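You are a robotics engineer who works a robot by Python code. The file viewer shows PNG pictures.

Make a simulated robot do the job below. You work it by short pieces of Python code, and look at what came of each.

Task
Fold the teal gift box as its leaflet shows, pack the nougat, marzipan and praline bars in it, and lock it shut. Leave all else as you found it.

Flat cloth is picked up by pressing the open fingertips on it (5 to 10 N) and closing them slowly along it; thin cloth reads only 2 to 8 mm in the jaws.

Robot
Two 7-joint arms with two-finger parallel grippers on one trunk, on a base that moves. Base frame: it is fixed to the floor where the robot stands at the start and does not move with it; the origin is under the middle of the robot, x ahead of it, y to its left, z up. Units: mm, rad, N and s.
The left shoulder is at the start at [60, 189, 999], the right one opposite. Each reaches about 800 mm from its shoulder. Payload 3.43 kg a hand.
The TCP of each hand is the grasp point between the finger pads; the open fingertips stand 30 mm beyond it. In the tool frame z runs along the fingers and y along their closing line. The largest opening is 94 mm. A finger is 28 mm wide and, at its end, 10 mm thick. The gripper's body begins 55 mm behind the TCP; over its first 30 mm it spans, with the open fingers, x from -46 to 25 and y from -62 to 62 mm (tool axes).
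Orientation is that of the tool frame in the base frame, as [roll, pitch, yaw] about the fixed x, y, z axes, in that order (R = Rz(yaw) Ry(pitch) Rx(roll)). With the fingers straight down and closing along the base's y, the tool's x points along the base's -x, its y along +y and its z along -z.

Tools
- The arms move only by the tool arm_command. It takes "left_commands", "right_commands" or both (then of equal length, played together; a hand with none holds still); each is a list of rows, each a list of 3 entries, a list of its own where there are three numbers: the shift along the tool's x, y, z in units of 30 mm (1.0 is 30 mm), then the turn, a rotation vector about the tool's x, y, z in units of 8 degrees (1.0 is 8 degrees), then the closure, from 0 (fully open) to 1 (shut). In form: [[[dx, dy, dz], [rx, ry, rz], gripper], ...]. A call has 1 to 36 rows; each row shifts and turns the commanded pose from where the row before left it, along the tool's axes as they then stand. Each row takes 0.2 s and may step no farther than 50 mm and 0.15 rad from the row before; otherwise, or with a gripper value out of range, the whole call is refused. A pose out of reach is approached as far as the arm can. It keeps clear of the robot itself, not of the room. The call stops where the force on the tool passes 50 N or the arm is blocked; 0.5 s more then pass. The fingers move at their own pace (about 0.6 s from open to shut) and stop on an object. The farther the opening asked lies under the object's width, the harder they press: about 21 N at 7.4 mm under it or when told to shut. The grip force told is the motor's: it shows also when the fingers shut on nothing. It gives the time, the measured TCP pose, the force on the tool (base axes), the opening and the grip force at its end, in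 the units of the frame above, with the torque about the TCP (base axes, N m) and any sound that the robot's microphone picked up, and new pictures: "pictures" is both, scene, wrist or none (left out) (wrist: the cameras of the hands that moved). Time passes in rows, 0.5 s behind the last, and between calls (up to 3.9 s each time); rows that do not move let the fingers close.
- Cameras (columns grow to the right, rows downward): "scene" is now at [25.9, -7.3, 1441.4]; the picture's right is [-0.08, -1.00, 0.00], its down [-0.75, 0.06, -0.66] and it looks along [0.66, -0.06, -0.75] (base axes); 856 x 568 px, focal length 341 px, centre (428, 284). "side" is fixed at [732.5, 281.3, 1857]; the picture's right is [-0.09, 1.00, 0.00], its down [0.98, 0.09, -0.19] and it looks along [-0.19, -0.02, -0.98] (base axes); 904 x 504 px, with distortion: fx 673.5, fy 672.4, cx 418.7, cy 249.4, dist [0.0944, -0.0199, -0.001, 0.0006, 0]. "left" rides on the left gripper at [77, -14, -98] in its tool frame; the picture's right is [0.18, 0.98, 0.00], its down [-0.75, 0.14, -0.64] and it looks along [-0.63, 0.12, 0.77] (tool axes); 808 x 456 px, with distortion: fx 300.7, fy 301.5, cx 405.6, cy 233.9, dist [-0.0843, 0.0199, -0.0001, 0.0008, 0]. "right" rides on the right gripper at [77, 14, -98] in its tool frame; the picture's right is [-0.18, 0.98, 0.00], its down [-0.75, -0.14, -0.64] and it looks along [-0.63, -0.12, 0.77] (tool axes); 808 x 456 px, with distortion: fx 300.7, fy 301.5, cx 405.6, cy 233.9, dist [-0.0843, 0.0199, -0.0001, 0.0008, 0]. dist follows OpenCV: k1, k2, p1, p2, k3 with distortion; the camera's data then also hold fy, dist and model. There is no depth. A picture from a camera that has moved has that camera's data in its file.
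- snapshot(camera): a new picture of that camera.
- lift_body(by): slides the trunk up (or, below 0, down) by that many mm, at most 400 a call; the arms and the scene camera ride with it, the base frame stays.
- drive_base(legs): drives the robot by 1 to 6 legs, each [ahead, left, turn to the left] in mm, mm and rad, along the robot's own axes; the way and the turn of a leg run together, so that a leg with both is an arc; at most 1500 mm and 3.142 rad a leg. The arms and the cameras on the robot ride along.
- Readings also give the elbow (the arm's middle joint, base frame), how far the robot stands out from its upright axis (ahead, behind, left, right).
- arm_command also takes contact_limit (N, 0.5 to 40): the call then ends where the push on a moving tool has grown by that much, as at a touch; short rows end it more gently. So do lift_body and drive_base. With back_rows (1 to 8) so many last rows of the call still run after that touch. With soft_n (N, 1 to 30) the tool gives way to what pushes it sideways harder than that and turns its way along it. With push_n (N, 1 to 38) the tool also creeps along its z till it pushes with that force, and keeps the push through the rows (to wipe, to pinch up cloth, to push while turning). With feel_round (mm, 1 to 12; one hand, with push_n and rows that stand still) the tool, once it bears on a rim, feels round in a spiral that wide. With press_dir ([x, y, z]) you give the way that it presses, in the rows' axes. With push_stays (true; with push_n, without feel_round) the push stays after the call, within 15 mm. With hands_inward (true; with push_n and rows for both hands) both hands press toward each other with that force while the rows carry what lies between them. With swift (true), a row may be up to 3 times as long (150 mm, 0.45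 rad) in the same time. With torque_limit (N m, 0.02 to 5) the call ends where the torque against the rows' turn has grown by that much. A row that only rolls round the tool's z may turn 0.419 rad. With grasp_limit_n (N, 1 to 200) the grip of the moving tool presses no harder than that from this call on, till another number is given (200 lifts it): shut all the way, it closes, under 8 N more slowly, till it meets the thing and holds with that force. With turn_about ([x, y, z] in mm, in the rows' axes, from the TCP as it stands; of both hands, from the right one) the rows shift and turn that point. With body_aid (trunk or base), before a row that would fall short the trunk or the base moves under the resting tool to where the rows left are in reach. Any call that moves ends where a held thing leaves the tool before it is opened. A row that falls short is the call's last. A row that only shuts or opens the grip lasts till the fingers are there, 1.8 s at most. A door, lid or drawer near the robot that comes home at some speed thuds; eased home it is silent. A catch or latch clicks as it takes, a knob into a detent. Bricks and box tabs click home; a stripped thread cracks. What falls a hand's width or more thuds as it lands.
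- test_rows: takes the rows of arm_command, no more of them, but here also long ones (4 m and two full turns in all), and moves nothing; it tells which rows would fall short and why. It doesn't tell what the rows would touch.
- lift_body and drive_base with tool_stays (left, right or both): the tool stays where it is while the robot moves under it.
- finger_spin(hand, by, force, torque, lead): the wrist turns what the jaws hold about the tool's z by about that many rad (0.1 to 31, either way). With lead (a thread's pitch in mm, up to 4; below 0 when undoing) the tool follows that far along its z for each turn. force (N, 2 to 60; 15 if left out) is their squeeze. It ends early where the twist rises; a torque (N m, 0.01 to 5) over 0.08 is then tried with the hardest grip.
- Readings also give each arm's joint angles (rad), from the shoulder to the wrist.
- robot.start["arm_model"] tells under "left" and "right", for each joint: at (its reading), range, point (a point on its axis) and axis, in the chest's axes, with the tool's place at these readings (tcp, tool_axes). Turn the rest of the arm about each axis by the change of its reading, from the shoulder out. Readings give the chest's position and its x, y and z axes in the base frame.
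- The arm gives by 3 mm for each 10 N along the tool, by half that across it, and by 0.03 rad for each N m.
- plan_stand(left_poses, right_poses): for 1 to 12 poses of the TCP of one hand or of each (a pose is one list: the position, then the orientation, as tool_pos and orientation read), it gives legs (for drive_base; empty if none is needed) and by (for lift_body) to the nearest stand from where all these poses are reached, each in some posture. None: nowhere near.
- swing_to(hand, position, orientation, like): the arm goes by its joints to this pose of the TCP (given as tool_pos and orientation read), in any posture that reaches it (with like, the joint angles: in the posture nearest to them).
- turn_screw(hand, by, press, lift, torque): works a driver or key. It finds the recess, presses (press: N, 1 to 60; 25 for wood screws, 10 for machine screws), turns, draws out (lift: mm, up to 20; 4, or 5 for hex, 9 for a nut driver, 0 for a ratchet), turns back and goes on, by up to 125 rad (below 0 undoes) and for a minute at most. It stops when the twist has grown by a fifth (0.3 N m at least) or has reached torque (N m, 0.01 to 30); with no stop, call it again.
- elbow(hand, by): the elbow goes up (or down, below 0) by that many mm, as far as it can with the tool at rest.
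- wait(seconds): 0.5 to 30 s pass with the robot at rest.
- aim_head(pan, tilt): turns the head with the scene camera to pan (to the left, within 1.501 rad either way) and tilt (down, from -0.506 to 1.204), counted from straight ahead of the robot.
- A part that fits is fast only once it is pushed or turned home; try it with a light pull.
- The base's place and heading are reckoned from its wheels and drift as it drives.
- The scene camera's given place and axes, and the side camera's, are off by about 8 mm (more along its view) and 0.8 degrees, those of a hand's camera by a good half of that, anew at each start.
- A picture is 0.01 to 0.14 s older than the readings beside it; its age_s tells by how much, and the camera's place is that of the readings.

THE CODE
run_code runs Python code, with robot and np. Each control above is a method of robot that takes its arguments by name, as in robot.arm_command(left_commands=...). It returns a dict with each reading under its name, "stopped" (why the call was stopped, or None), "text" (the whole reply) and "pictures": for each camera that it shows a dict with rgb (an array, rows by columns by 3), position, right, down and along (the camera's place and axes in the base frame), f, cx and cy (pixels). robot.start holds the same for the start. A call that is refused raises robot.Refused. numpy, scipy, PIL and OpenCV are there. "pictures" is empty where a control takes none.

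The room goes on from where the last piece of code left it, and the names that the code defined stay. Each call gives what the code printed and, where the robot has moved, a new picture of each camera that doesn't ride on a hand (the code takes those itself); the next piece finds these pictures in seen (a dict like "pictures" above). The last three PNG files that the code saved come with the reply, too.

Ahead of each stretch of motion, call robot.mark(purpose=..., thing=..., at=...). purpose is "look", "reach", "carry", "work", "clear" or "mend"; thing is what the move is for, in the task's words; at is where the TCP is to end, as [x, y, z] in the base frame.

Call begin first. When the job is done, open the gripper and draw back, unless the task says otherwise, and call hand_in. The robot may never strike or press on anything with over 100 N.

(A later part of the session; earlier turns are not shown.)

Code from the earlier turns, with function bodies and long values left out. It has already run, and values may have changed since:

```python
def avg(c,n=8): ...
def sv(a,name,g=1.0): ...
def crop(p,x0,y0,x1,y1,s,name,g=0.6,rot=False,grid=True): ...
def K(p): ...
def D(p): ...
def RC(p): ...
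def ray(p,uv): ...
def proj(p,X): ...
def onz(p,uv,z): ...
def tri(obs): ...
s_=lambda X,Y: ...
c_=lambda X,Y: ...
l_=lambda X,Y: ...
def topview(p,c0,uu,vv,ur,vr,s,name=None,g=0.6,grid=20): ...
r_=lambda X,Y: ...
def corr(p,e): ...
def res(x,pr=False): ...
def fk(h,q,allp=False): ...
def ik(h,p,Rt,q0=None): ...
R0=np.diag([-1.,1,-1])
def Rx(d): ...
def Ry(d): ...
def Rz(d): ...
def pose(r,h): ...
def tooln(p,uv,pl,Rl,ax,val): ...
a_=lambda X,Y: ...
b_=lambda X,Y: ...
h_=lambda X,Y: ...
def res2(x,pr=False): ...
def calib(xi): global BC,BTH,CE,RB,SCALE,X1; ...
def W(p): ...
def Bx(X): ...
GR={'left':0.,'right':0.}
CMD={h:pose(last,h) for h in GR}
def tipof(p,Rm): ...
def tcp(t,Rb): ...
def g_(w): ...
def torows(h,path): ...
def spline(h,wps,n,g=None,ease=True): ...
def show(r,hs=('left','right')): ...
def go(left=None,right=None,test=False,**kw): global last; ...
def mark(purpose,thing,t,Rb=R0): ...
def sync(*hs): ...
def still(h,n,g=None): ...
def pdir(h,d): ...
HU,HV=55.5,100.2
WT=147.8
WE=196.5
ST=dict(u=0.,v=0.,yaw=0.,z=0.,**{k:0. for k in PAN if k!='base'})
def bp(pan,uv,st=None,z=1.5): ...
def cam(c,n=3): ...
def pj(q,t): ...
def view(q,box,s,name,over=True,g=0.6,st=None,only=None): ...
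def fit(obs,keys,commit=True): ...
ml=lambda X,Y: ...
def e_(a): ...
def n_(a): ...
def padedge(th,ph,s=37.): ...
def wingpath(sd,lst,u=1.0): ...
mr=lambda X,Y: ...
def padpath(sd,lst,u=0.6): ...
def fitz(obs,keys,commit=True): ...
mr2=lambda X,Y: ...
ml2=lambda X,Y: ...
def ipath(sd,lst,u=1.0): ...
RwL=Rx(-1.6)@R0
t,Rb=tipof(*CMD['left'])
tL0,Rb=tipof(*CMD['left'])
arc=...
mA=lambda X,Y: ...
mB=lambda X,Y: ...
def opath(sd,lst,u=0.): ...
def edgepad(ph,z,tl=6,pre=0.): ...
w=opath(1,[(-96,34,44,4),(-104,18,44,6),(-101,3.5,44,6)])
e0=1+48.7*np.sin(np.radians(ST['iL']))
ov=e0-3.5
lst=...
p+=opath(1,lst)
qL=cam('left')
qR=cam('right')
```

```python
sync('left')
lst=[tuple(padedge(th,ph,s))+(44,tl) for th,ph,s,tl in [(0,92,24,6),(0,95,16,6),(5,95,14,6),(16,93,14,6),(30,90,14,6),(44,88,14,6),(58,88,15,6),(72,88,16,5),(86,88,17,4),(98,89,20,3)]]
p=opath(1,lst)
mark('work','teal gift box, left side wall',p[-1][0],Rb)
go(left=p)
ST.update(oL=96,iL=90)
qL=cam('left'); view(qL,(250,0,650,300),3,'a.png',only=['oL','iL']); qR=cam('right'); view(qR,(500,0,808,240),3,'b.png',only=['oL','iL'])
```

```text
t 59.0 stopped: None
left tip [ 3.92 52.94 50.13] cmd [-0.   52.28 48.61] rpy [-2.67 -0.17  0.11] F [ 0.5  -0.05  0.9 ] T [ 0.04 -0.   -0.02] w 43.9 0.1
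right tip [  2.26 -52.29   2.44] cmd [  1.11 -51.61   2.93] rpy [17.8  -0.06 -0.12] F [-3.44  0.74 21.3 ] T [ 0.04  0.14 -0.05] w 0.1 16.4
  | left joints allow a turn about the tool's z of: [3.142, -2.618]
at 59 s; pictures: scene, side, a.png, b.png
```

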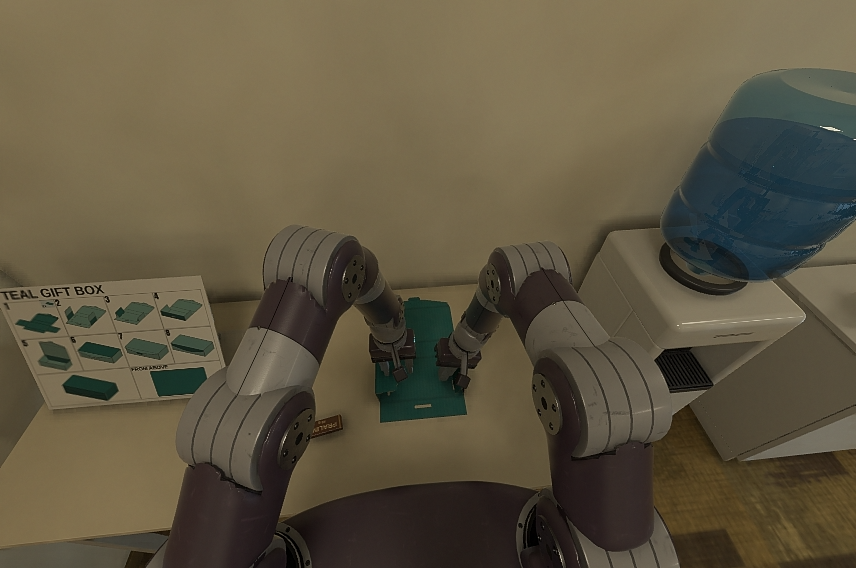

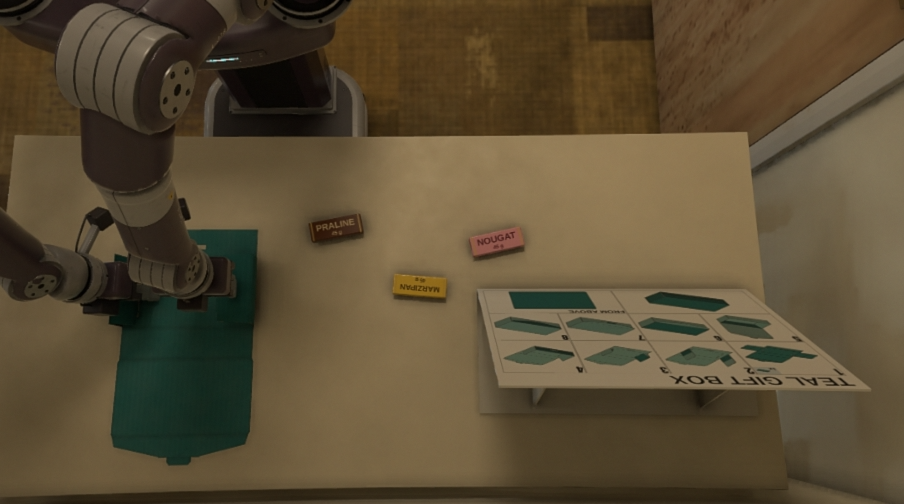

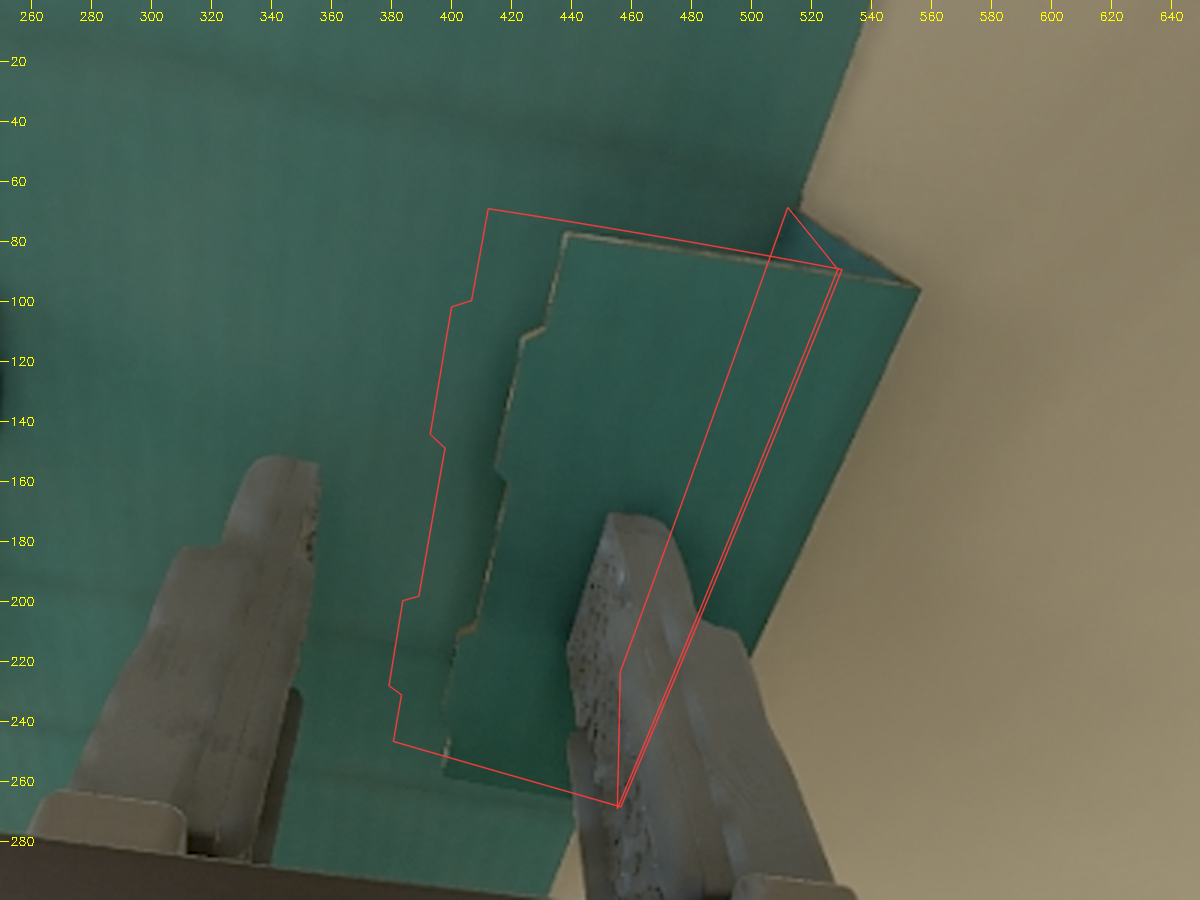

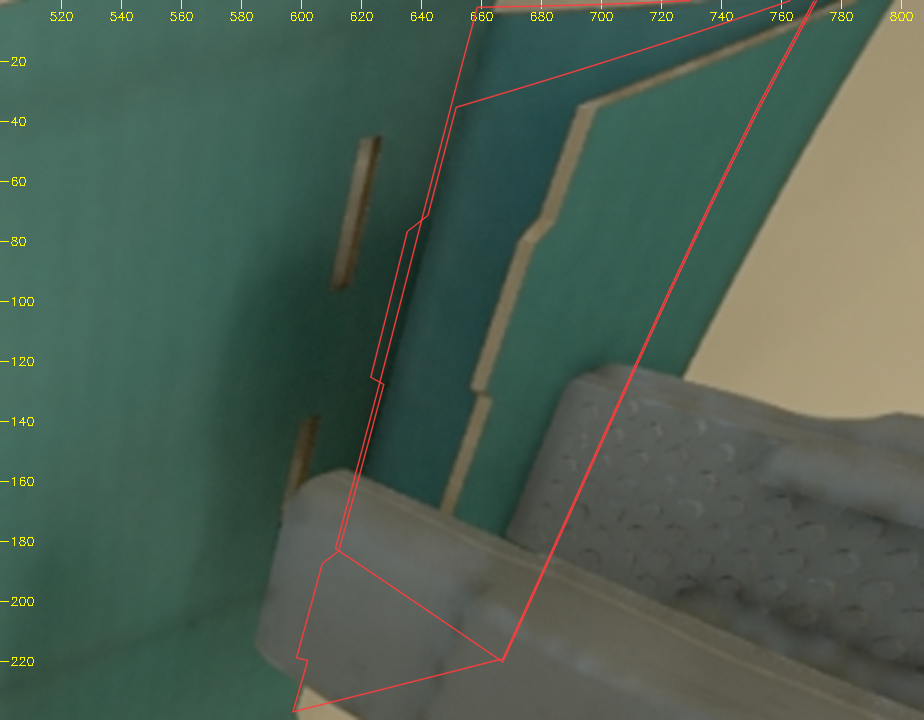

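```python
fitz([(qL,'iL',(-50,WE),0,mA(567,234)),(qL,'iL',(-53.2,WT),0,mA(921,289)),(qR,'iL',(-50,WE),0,mB(595,108))],['oL','iL'])
sync('left')
p=opath(1,[(25.5,46,33,3),(23,45,22,3),(20,44.5,11,2),(17.5,44.5,0,1)],u=1)
p+=ipath(1,[(16,45.5,0,4),(14.5,46,0,8),(14.5,46,10,8),(14.5,46,20,8),(14.5,46,30,8),(14.5,45.5,40,7)],u=0.5)
mark('work','teal gift box, left inner panel',p[-1][0],Rb)
go(left=p)
ST.update(oL=70,iL=113)
qL=cam('left'); view(qL,(250,0,650,300),3,'a.png',only=['oL','iL']); qR=cam('right'); view(qR,(500,0,808,240),3,'b.png',only=['oL','iL'])
```

```text
{'oL': 83.02, 'iL': 94.21} res [-0.5  1.5 -1.1  0.2 -0.1 -4.9]
t 61.3 stopped: None
left tip [ -1.23 107.    47.31] cmd [  0.5  106.76  47.94] rpy [ 6.74 -0.06 -0.06] F [1.14 0.39 0.7 ] T [-0.   -0.04  0.03] w 40.1 0.0
right tip [  2.29 -52.3    2.44] cmd [  1.11 -51.61   2.93] rpy [17.8   0.06 -0.  ] F [-3.84  0.78 21.6 ] T [ 0.02  0.12 -0.03] w 0.1 16.5
  | left joints allow a turn about the tool's z of: [3.491, -2.269]
at 61 s; pictures: scene, side, a.png, b.png
```

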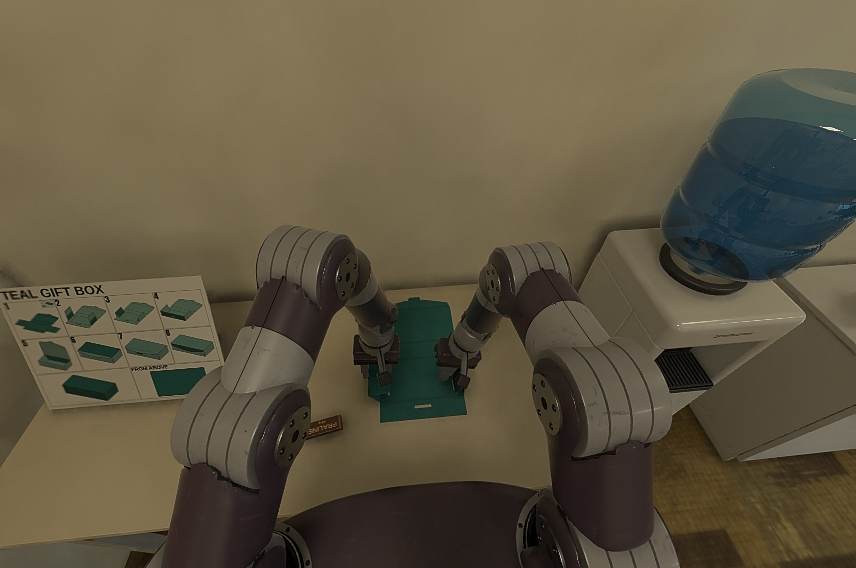

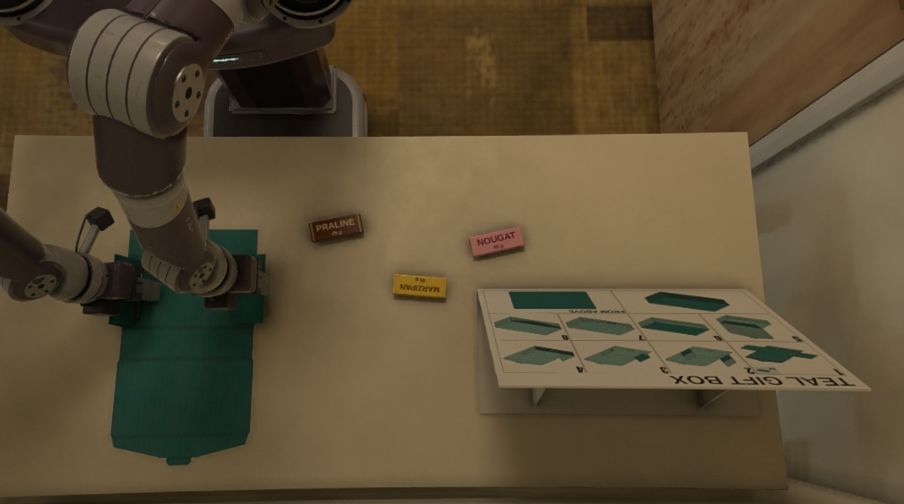

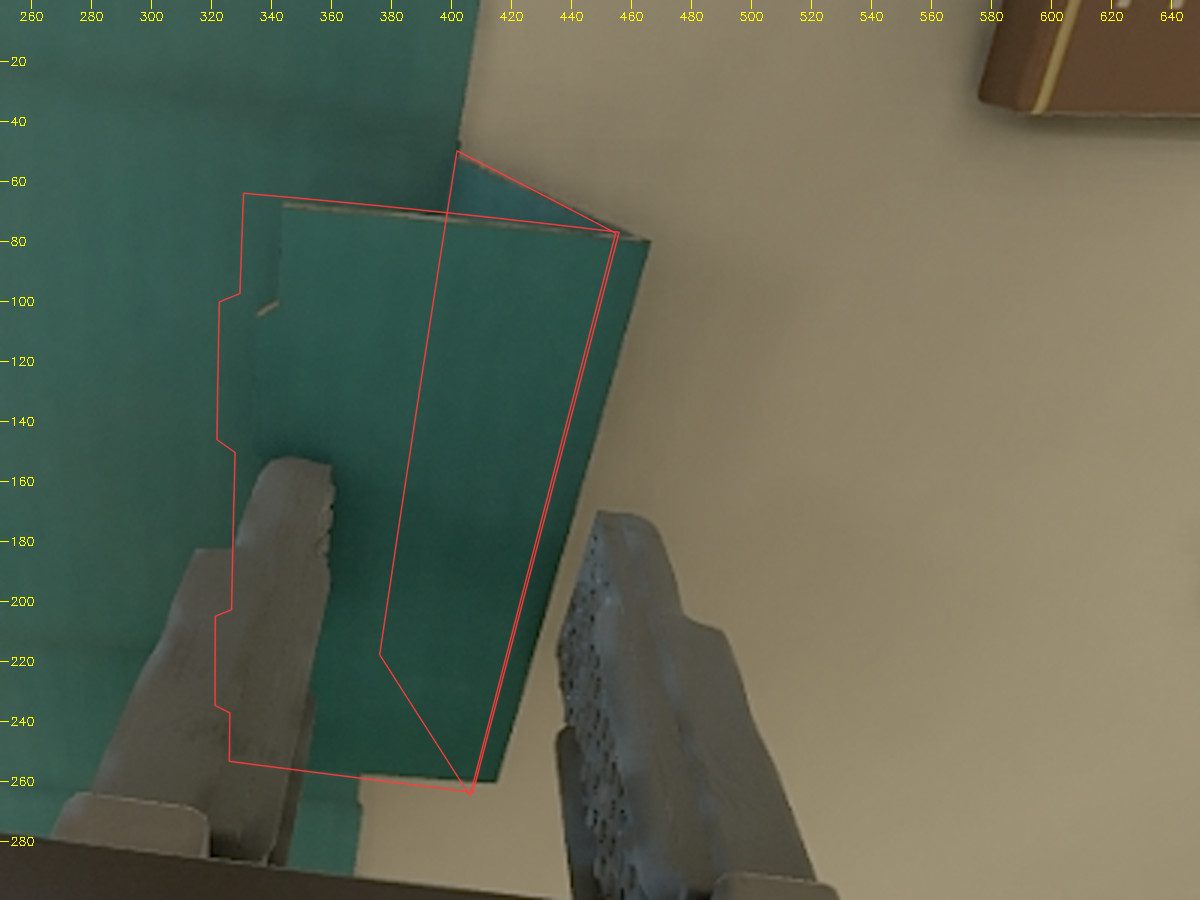

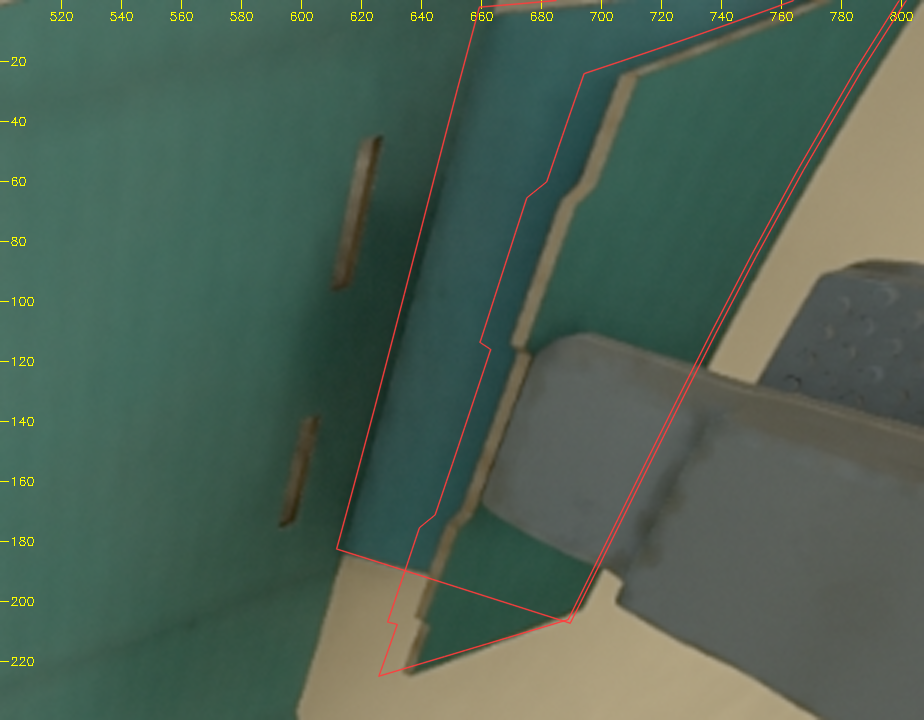

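```python
sync('left')
p=ipath(1,[(13,38,40,5),(15,33,36,3),(23,30.5,36,3),(30.5,28.5,36,3),(28.5,25,32,3),(24.5,23.7,27,3),(20,23.5,22,3),(15.5,23.5,17.5,3),(12,23.5,14,3),(12,23.5,14,3)],u=0)
mark('work','teal gift box, left inner panel',p[-1][0],Rb)
go(left=p)
ST.update(oL=91,iL=156.5)
qL=cam('left'); view(qL,(300,40,500,240),5,'a.png',over=False); qR=cam('right'); view(qR,(500,0,808,240),3,'b.png',over=False)
```

```text
t 63.4 stopped: None
left tip [ 1.26 96.04 23.84] cmd [-0.   96.26 23.87] rpy [2.96 0.   0.11] F [-0.46 -1.56  0.5 ] T [0.   0.03 0.  ] w 13.6 0.1
right tip [  2.29 -52.3    2.44] cmd [  1.11 -51.61   2.93] rpy [17.8   0.06 -0.  ] F [-3.56  0.55 21.  ] T [-0.01  0.11  0.02] w 0.1 16.5
  | left joints allow a turn about the tool's z of: [3.491, -2.443]
at 63 s; pictures: scene, side, a.png, b.png
```

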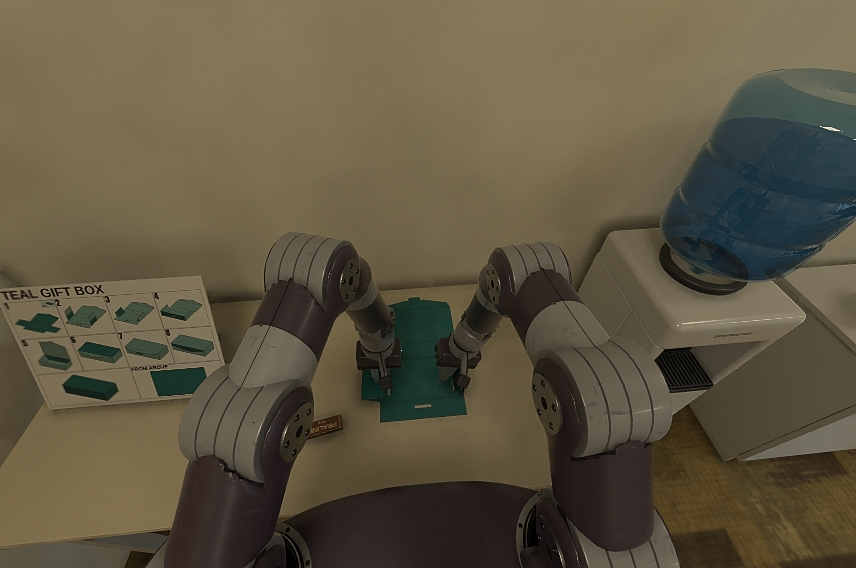

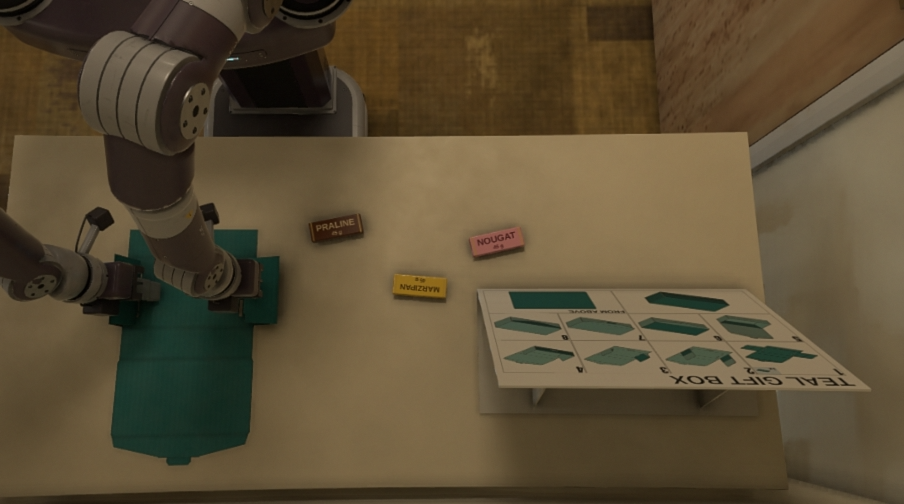

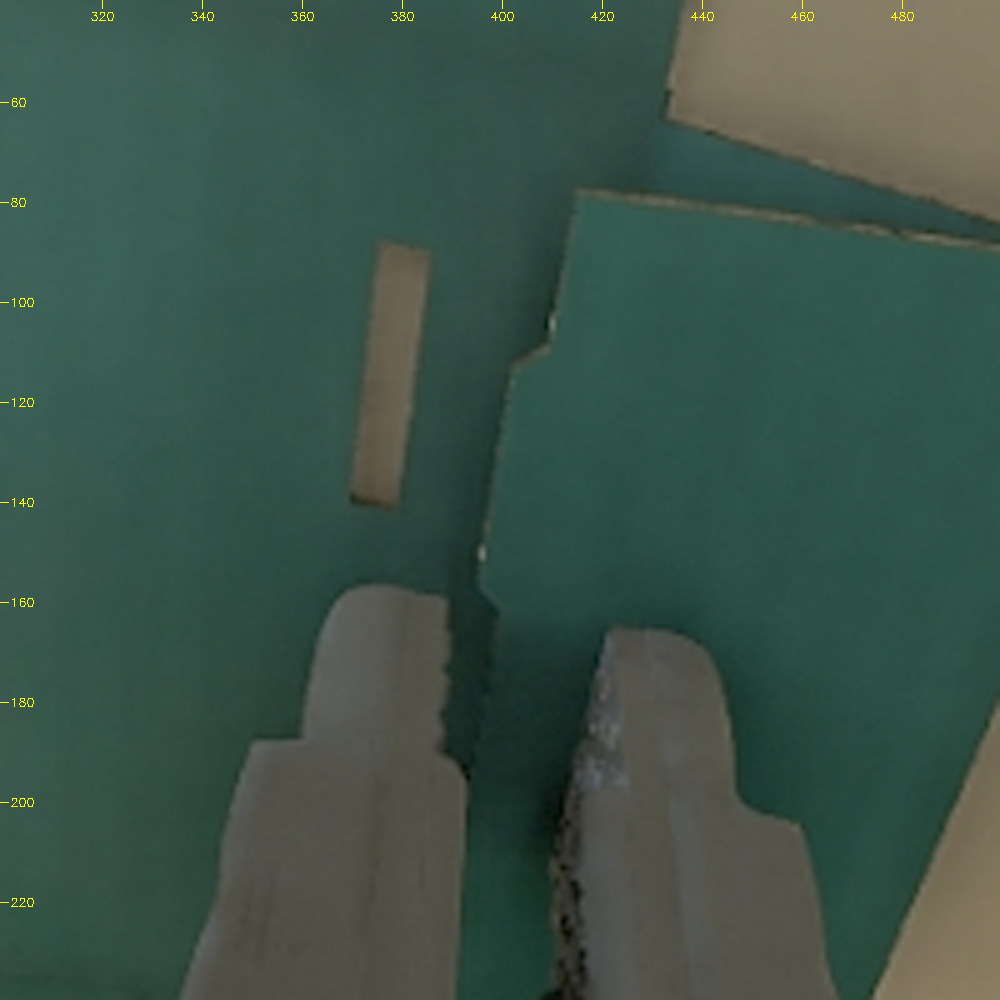

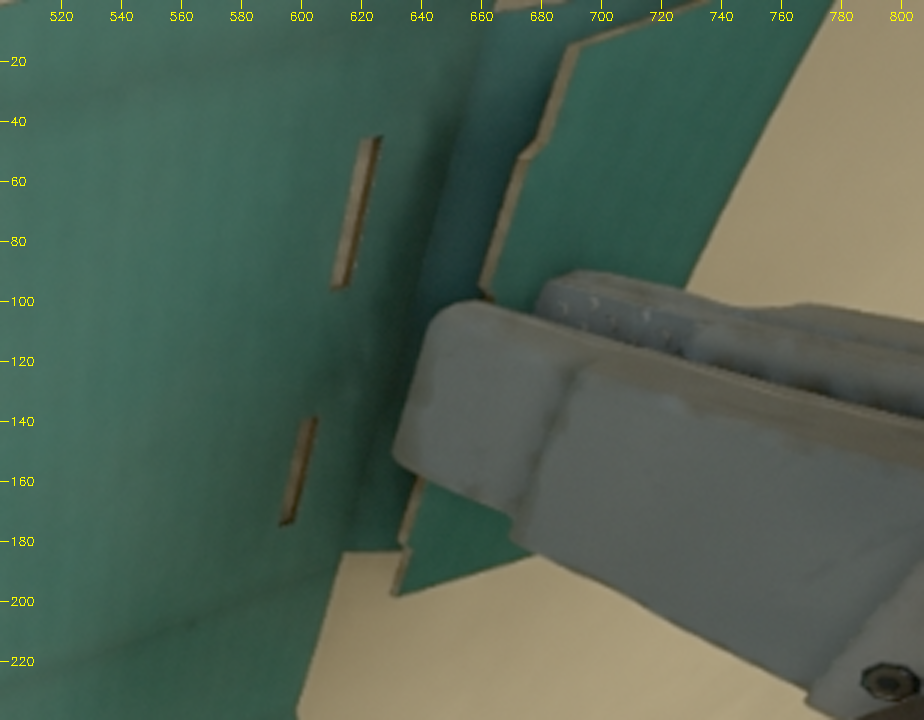

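```python
mC=lambda X,Y:((X+.5)/5-.5+300,(Y+.5)/5-.5+40)
ST.update(oL=40,iL=150)
fitz([(qL,'iL',(-50,WE),0,mC(578,192)),(qR,'iL',(-50,WE),0,mB(578,48)),(qR,'iL',(50,WE),0,mB(399,597))],['oL','iL'])
print(bp('iL',(0,WT),z=0),bp('iL',(0,WE),z=0))
sync('left')
p=opath(1,[(-0.5,27,7,-5),(1,31,0,-8)],u=0)
p+=ipath(1,[(2,32.5,0,12),(2,32.5,14,12),(2,32.5,28,12),(2,32.5,42,11),(2,32.5,56,9),(2,32,62,4),(2,30,62,0),(2,28,62,-3)],u=0)
mark('mend','teal gift box, left inner panel',p[-1][0],Rb)
go(left=p)
ST.update(oL=44,iL=147)
qL=cam('left'); view(qL,(250,0,650,300),3,'a.png',only=['oL','iL']); qR=cam('right'); view(qR,(500,0,808,240),3,'b.png',only=['oL','iL'])
```

```text
{'oL': 33.92, 'iL': 150.18} res [-0.6  1.1  0.4 -3.1 -1.2 -0.3]
[ -0.44 140.7   28.06] [-0.42 92.13 24.58]
t 65.8 stopped: None
left tip [ -0.64 130.3   26.35] cmd [ -0.   130.26  26.38] rpy [-3.13  0.34 -0.06] F [-1.24  0.63  0.3 ] T [-0.04 -0.01 -0.02] w 62.6 0.3
right tip [  2.29 -52.3    2.44] cmd [  1.11 -51.61   2.93] rpy [17.8   0.06 -0.  ] F [-3.45  0.64 21.4 ] T [0.01 0.1  0.03] w 0.1 16.7
  | left joints allow a turn about the tool's z of: [2.967, -2.967]
at 66 s; pictures: scene, side, a.png, b.png
```

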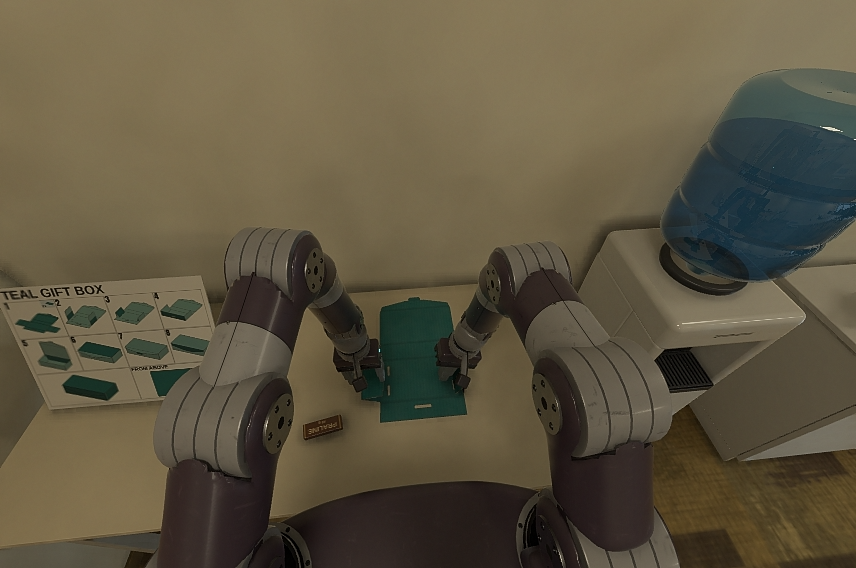

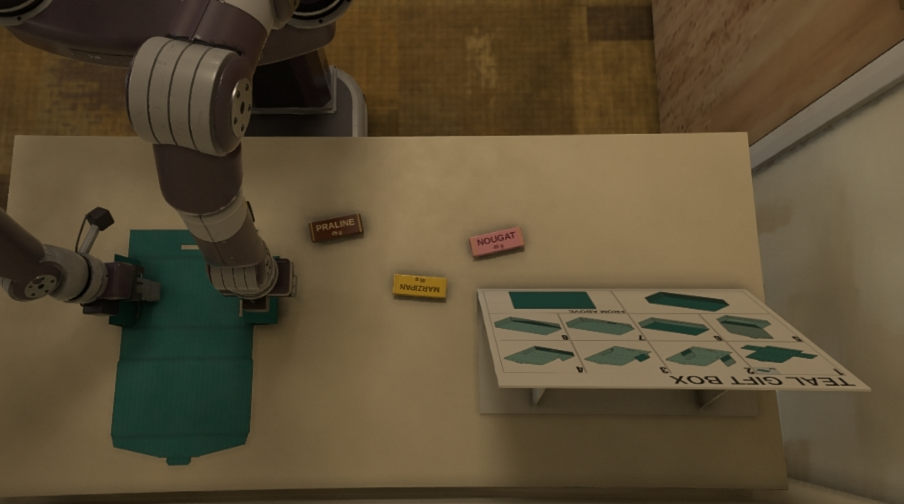

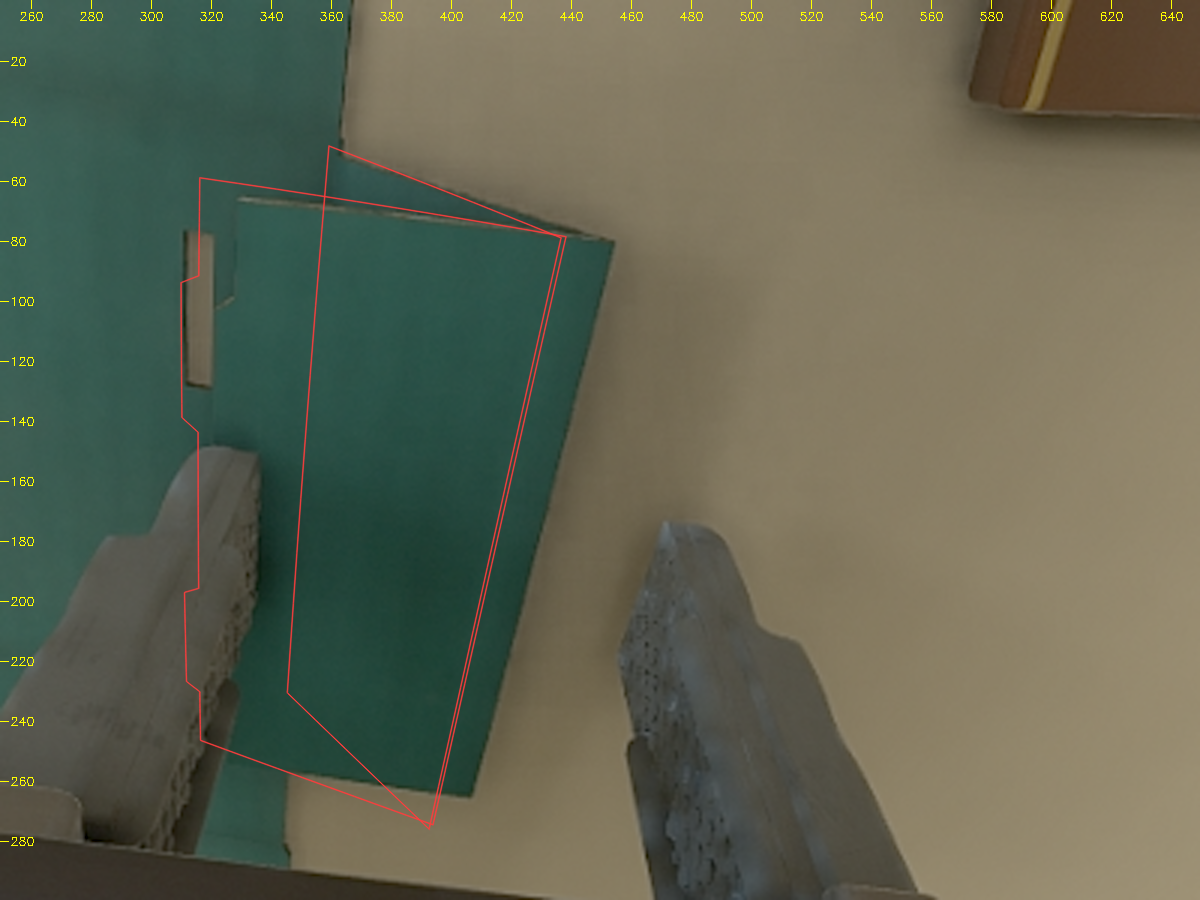

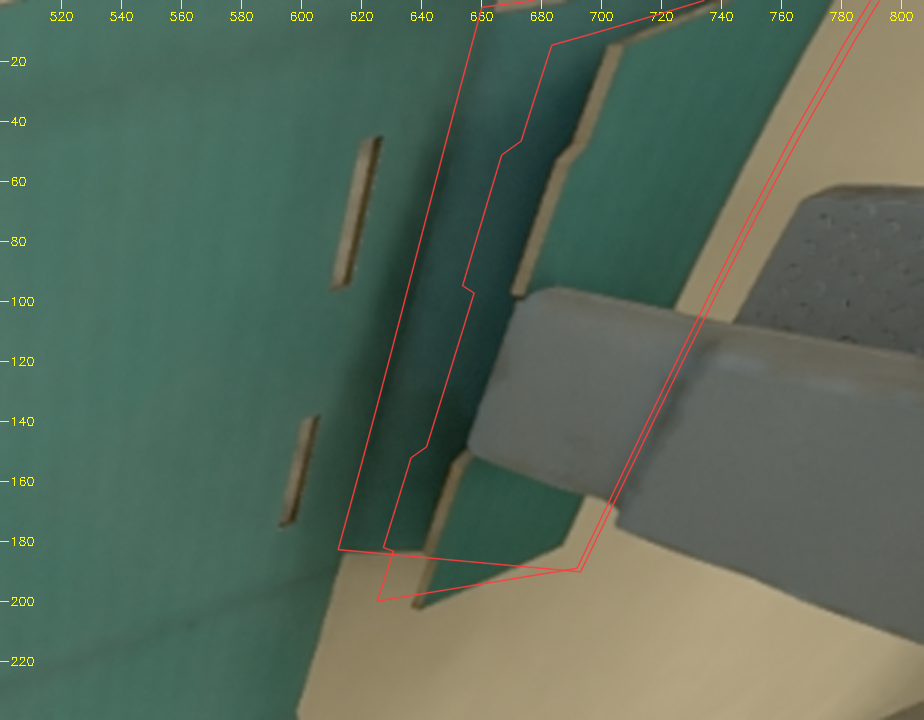

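```python
fitz([(qL,'iL',(-50,WE),0,mA(238,200)),(qL,'iL',(-53.2,WT),0,mA(614,243)),(qR,'iL',(-50,WE),0,mB(621,47)),(qR,'iL',(50,WE),0,mB(421,609))],['oL','iL'])
print(bp('iL',(0,WT),z=0),bp('iL',(0,WE),z=0))
def rpath(sd,lst,u=0.):
    o=[]
    for th,g,h,t in lst:
        a=np.radians(t); rid=np.array([0,1.])+47.6*e_(th); e=rid-1.2*np.array([np.cos(a),np.sin(a)])-h*np.array([-np.sin(a),np.cos(a)])
        o+=opath(sd,[(e[0],e[1],g,t)],u=u)
    return o
sync('left')
p=ipath(1,[(1.5,27,62,-9),(1,25.5,62,-15),(1,25.5,57,-15),(1,25.5,52,-15),(1,25.5,47,-15),(1.5,25.5,42,-15)],u=0)
p=[(a[0],a[1],g_(w)) for a,w in zip(p,[62,57,52,47,42,38])]
p+=rpath(1,[(41,38,13,14),(51,35,14,10),(62,35,15,5)])
for a in p: print(a[0],end=' ')
mark('work','teal gift box, left inner panel',p[-1][0],Rb)
go(left=p)
ST.update(oL=62,iL=137)
qL=cam('left'); view(qL,(250,0,650,300),3,'a.png',only=['oL','iL']); qR=cam('right'); view(qR,(500,0,808,240),3,'b.png',only=['oL','iL'])
```

```text
{'oL': 30.24, 'iL': 145.36} res [-1.2 -2.4 -0.  -2.8  0.7 -3.7 -0.3 -1.5]
[ -0.44 142.44  25.47] [-0.42 93.88 29.21]
[  0.   130.76  22.15] [  0.   131.26  17.48] [  0.   128.76  18.12] [  0.   126.26  18.77] [  0.   123.76  19.42] [  0.   120.76  20.06] [  0.   116.77  23.92] [  0.   112.73  27.04] [  0.   106.06  29.51] t 68.2 stopped: None
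left tip [ -0.75 107.47  28.41] cmd [  0.   106.06  29.51] rpy [-4.96 -0.11 -0.  ] F [-0.9   0.09  1.3 ] T [-0.02  0.01  0.03] w 34.6 0.1
right tip [  2.39 -52.31   2.44] cmd [  1.11 -51.61   2.93] rpy [17.8   0.06 -0.  ] F [-2.79  0.28 23.2 ] T [-0.01  0.12 -0.02] w 0.1 16.6
  | left joints allow a turn about the tool's z of: [2.967, -2.967]
at 68 s; pictures: scene, side, a.png, b.png
```

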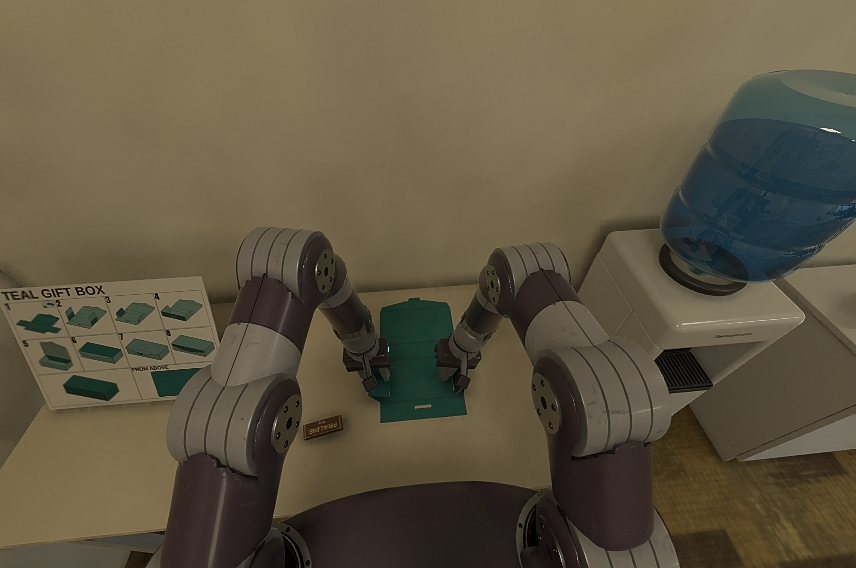

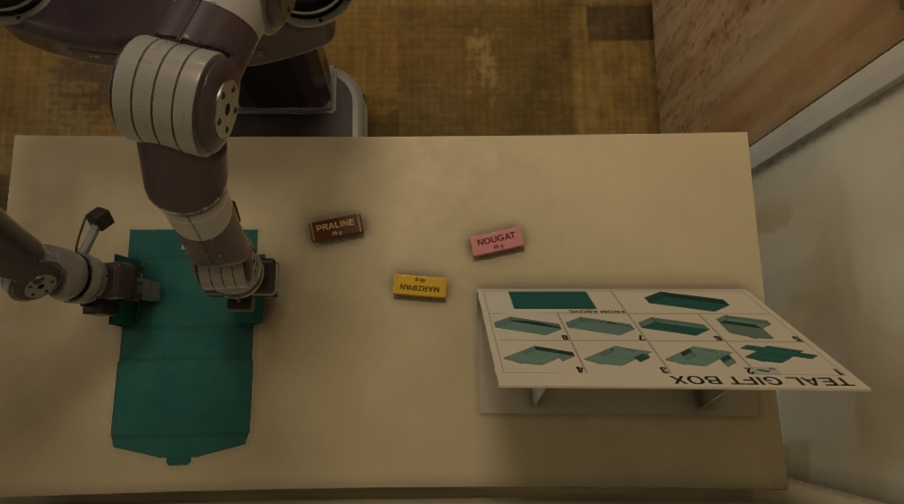

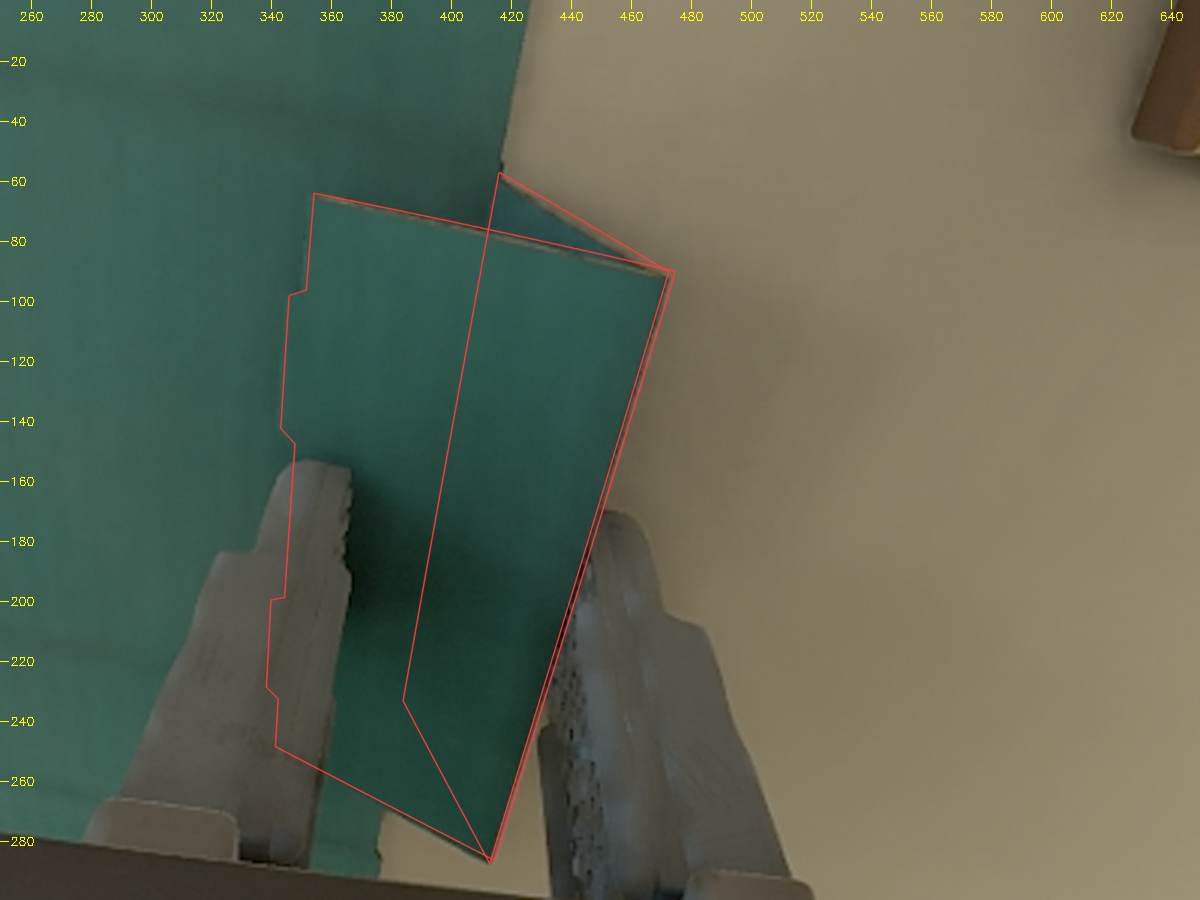

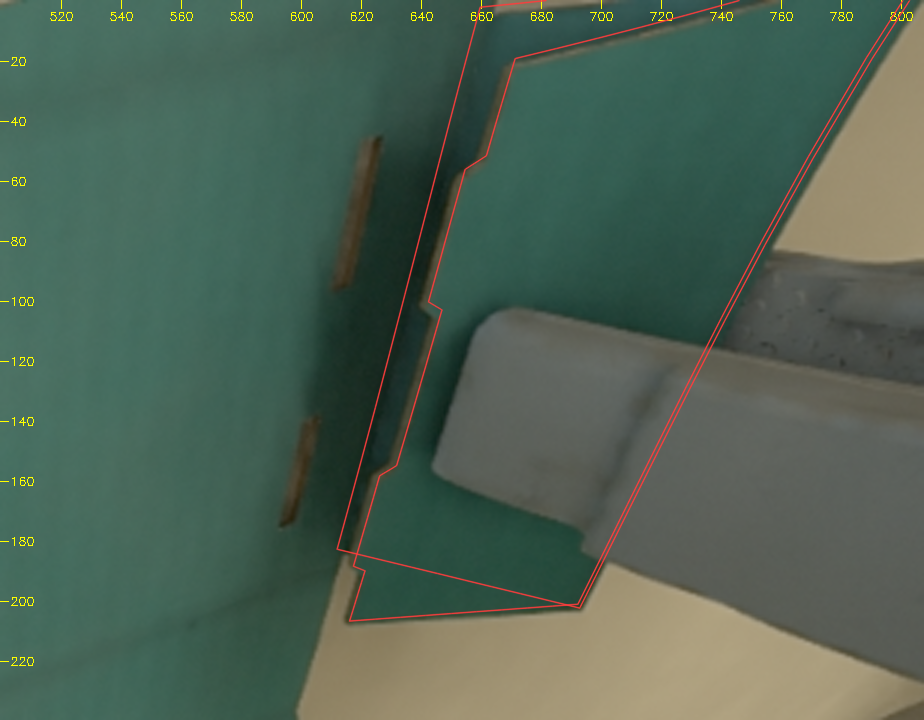

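```python
sync('left')
p=rpath(1,[(72,35,17,1),(82,32,20,-2),(88,28,23,-3),(90,23,24.5,-3),(90.5,18.5,24.8,-3),(90.5,14,25,-3),(90.5,14,25,-3)])
mark('work','teal gift box, left inner panel',p[-1][0],Rb)
go(left=p)
ST.update(oL=91,iL=156.5)
qL=cam('left'); view(qL,(300,40,500,240),4,'a.png',over=False); qR=cam('right'); view(qR,(500,0,808,240),3,'b.png',over=False)
```

```text
t 69.7 stopped: None
left tip [ 1.   94.06 25.44] cmd [-0.   96.36 23.33] rpy [ 2.96 -0.06  0.06] F [-1.22 -0.18  3.8 ] T [-0.01  0.03 -0.01] w 15.6 3.0
right tip [  2.43 -52.41   2.44] cmd [  1.11 -51.61   2.93] rpy [17.8  -0.06 -0.  ] F [-1.6   1.06 21.7 ] T [0.04 0.15 0.03] w 0.1 15.9
  | left joints allow a turn about the tool's z of: [3.491, -2.443]
at 70 s; pictures: scene, side, a.png, b.png
```

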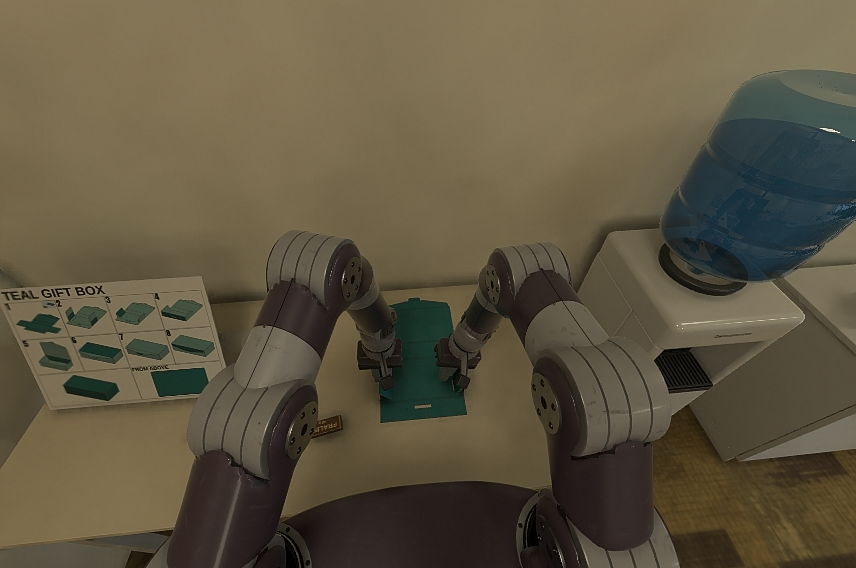

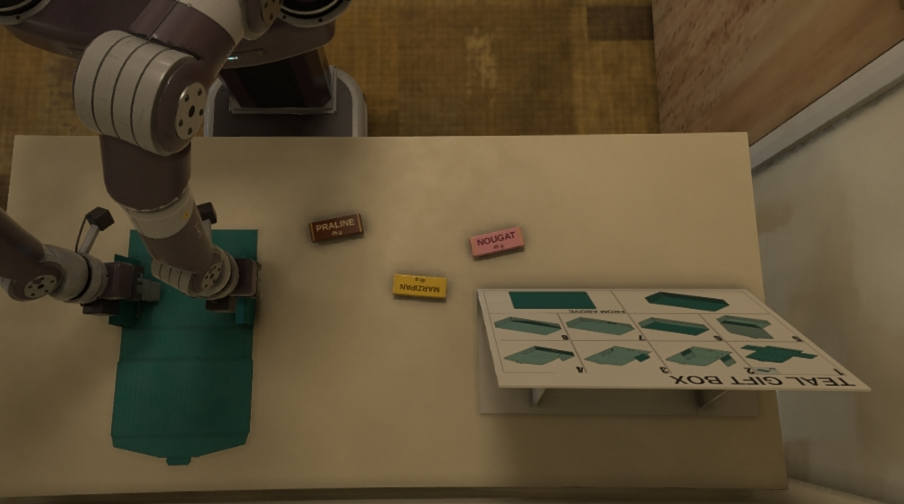

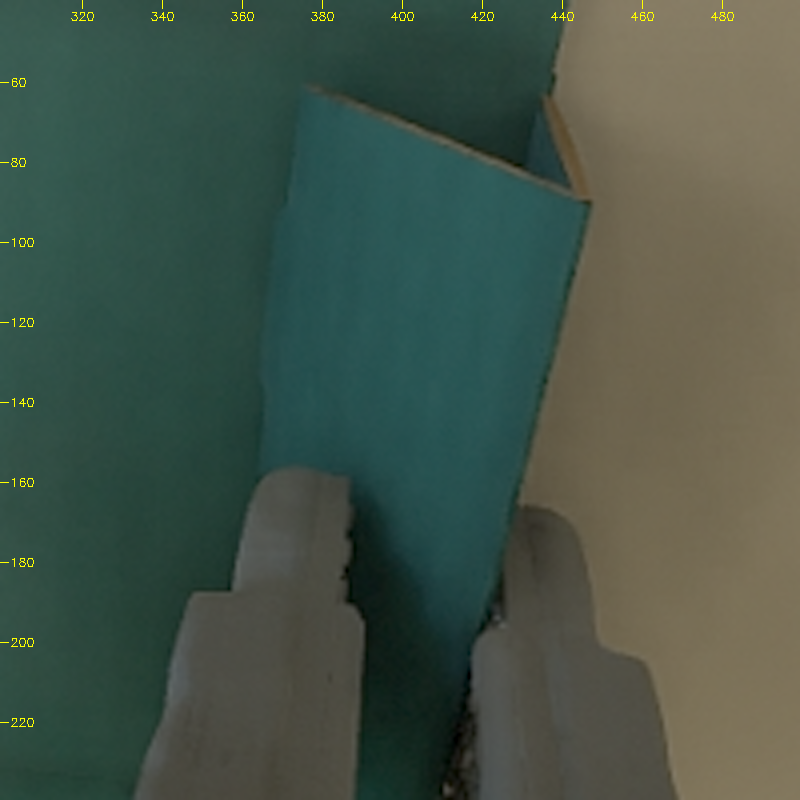

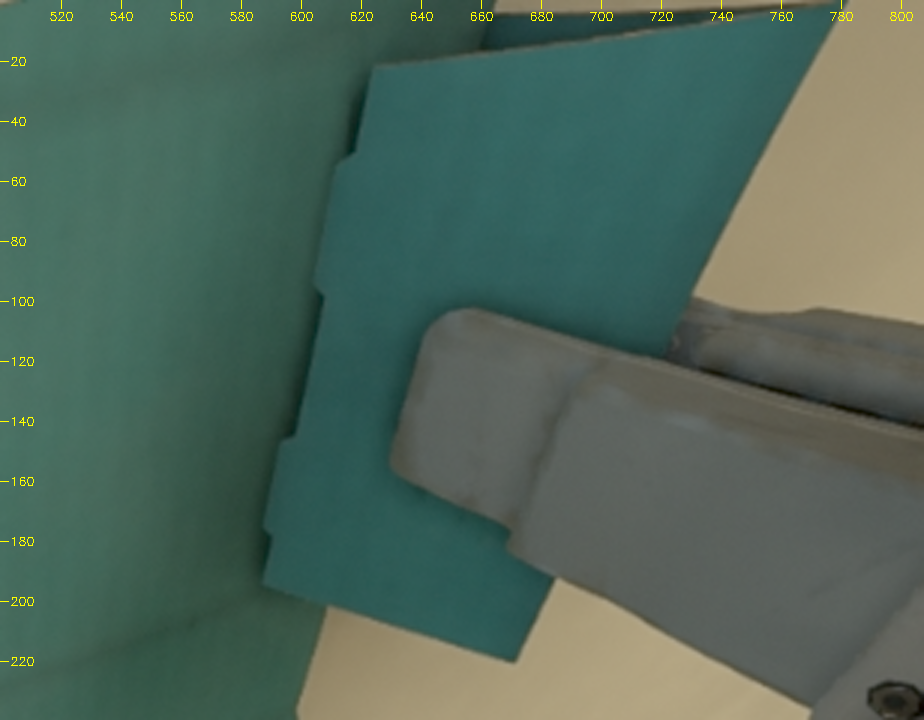

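```python
t0,Rb=tipof(*CMD['left'])
p=[(t0+[0,dv,dz],Rb,GR['left']) for dv,dz in [(1.2,0.3),(2.3,0.3),(3.0,0)]]
go(left=p)
qL=cam('left'); view(qL,(300,40,500,240),4,'a.png',over=False); qR=cam('right'); view(qR,(500,0,808,240),3,'b.png',over=False)
```

```text
t 70.6 stopped: None
left tip [ 0.16 95.8  24.64] cmd [-0.   99.36 23.33] rpy [ 2.84 -0.23  0.06] F [ 0.73 -1.78  6.8 ] T [-0.11 -0.04  0.04] w 15.2 2.5
right tip [  2.43 -52.41   2.44] cmd [  1.11 -51.61   2.93] rpy [17.8  -0.06 -0.  ] F [-2.12  0.91 21.3 ] T [0.03 0.14 0.02] w 0.1 16.5
  | left joints allow a turn about the tool's z of: [3.491, -2.443]
at 71 s; pictures: scene, side, a.png, b.png
```

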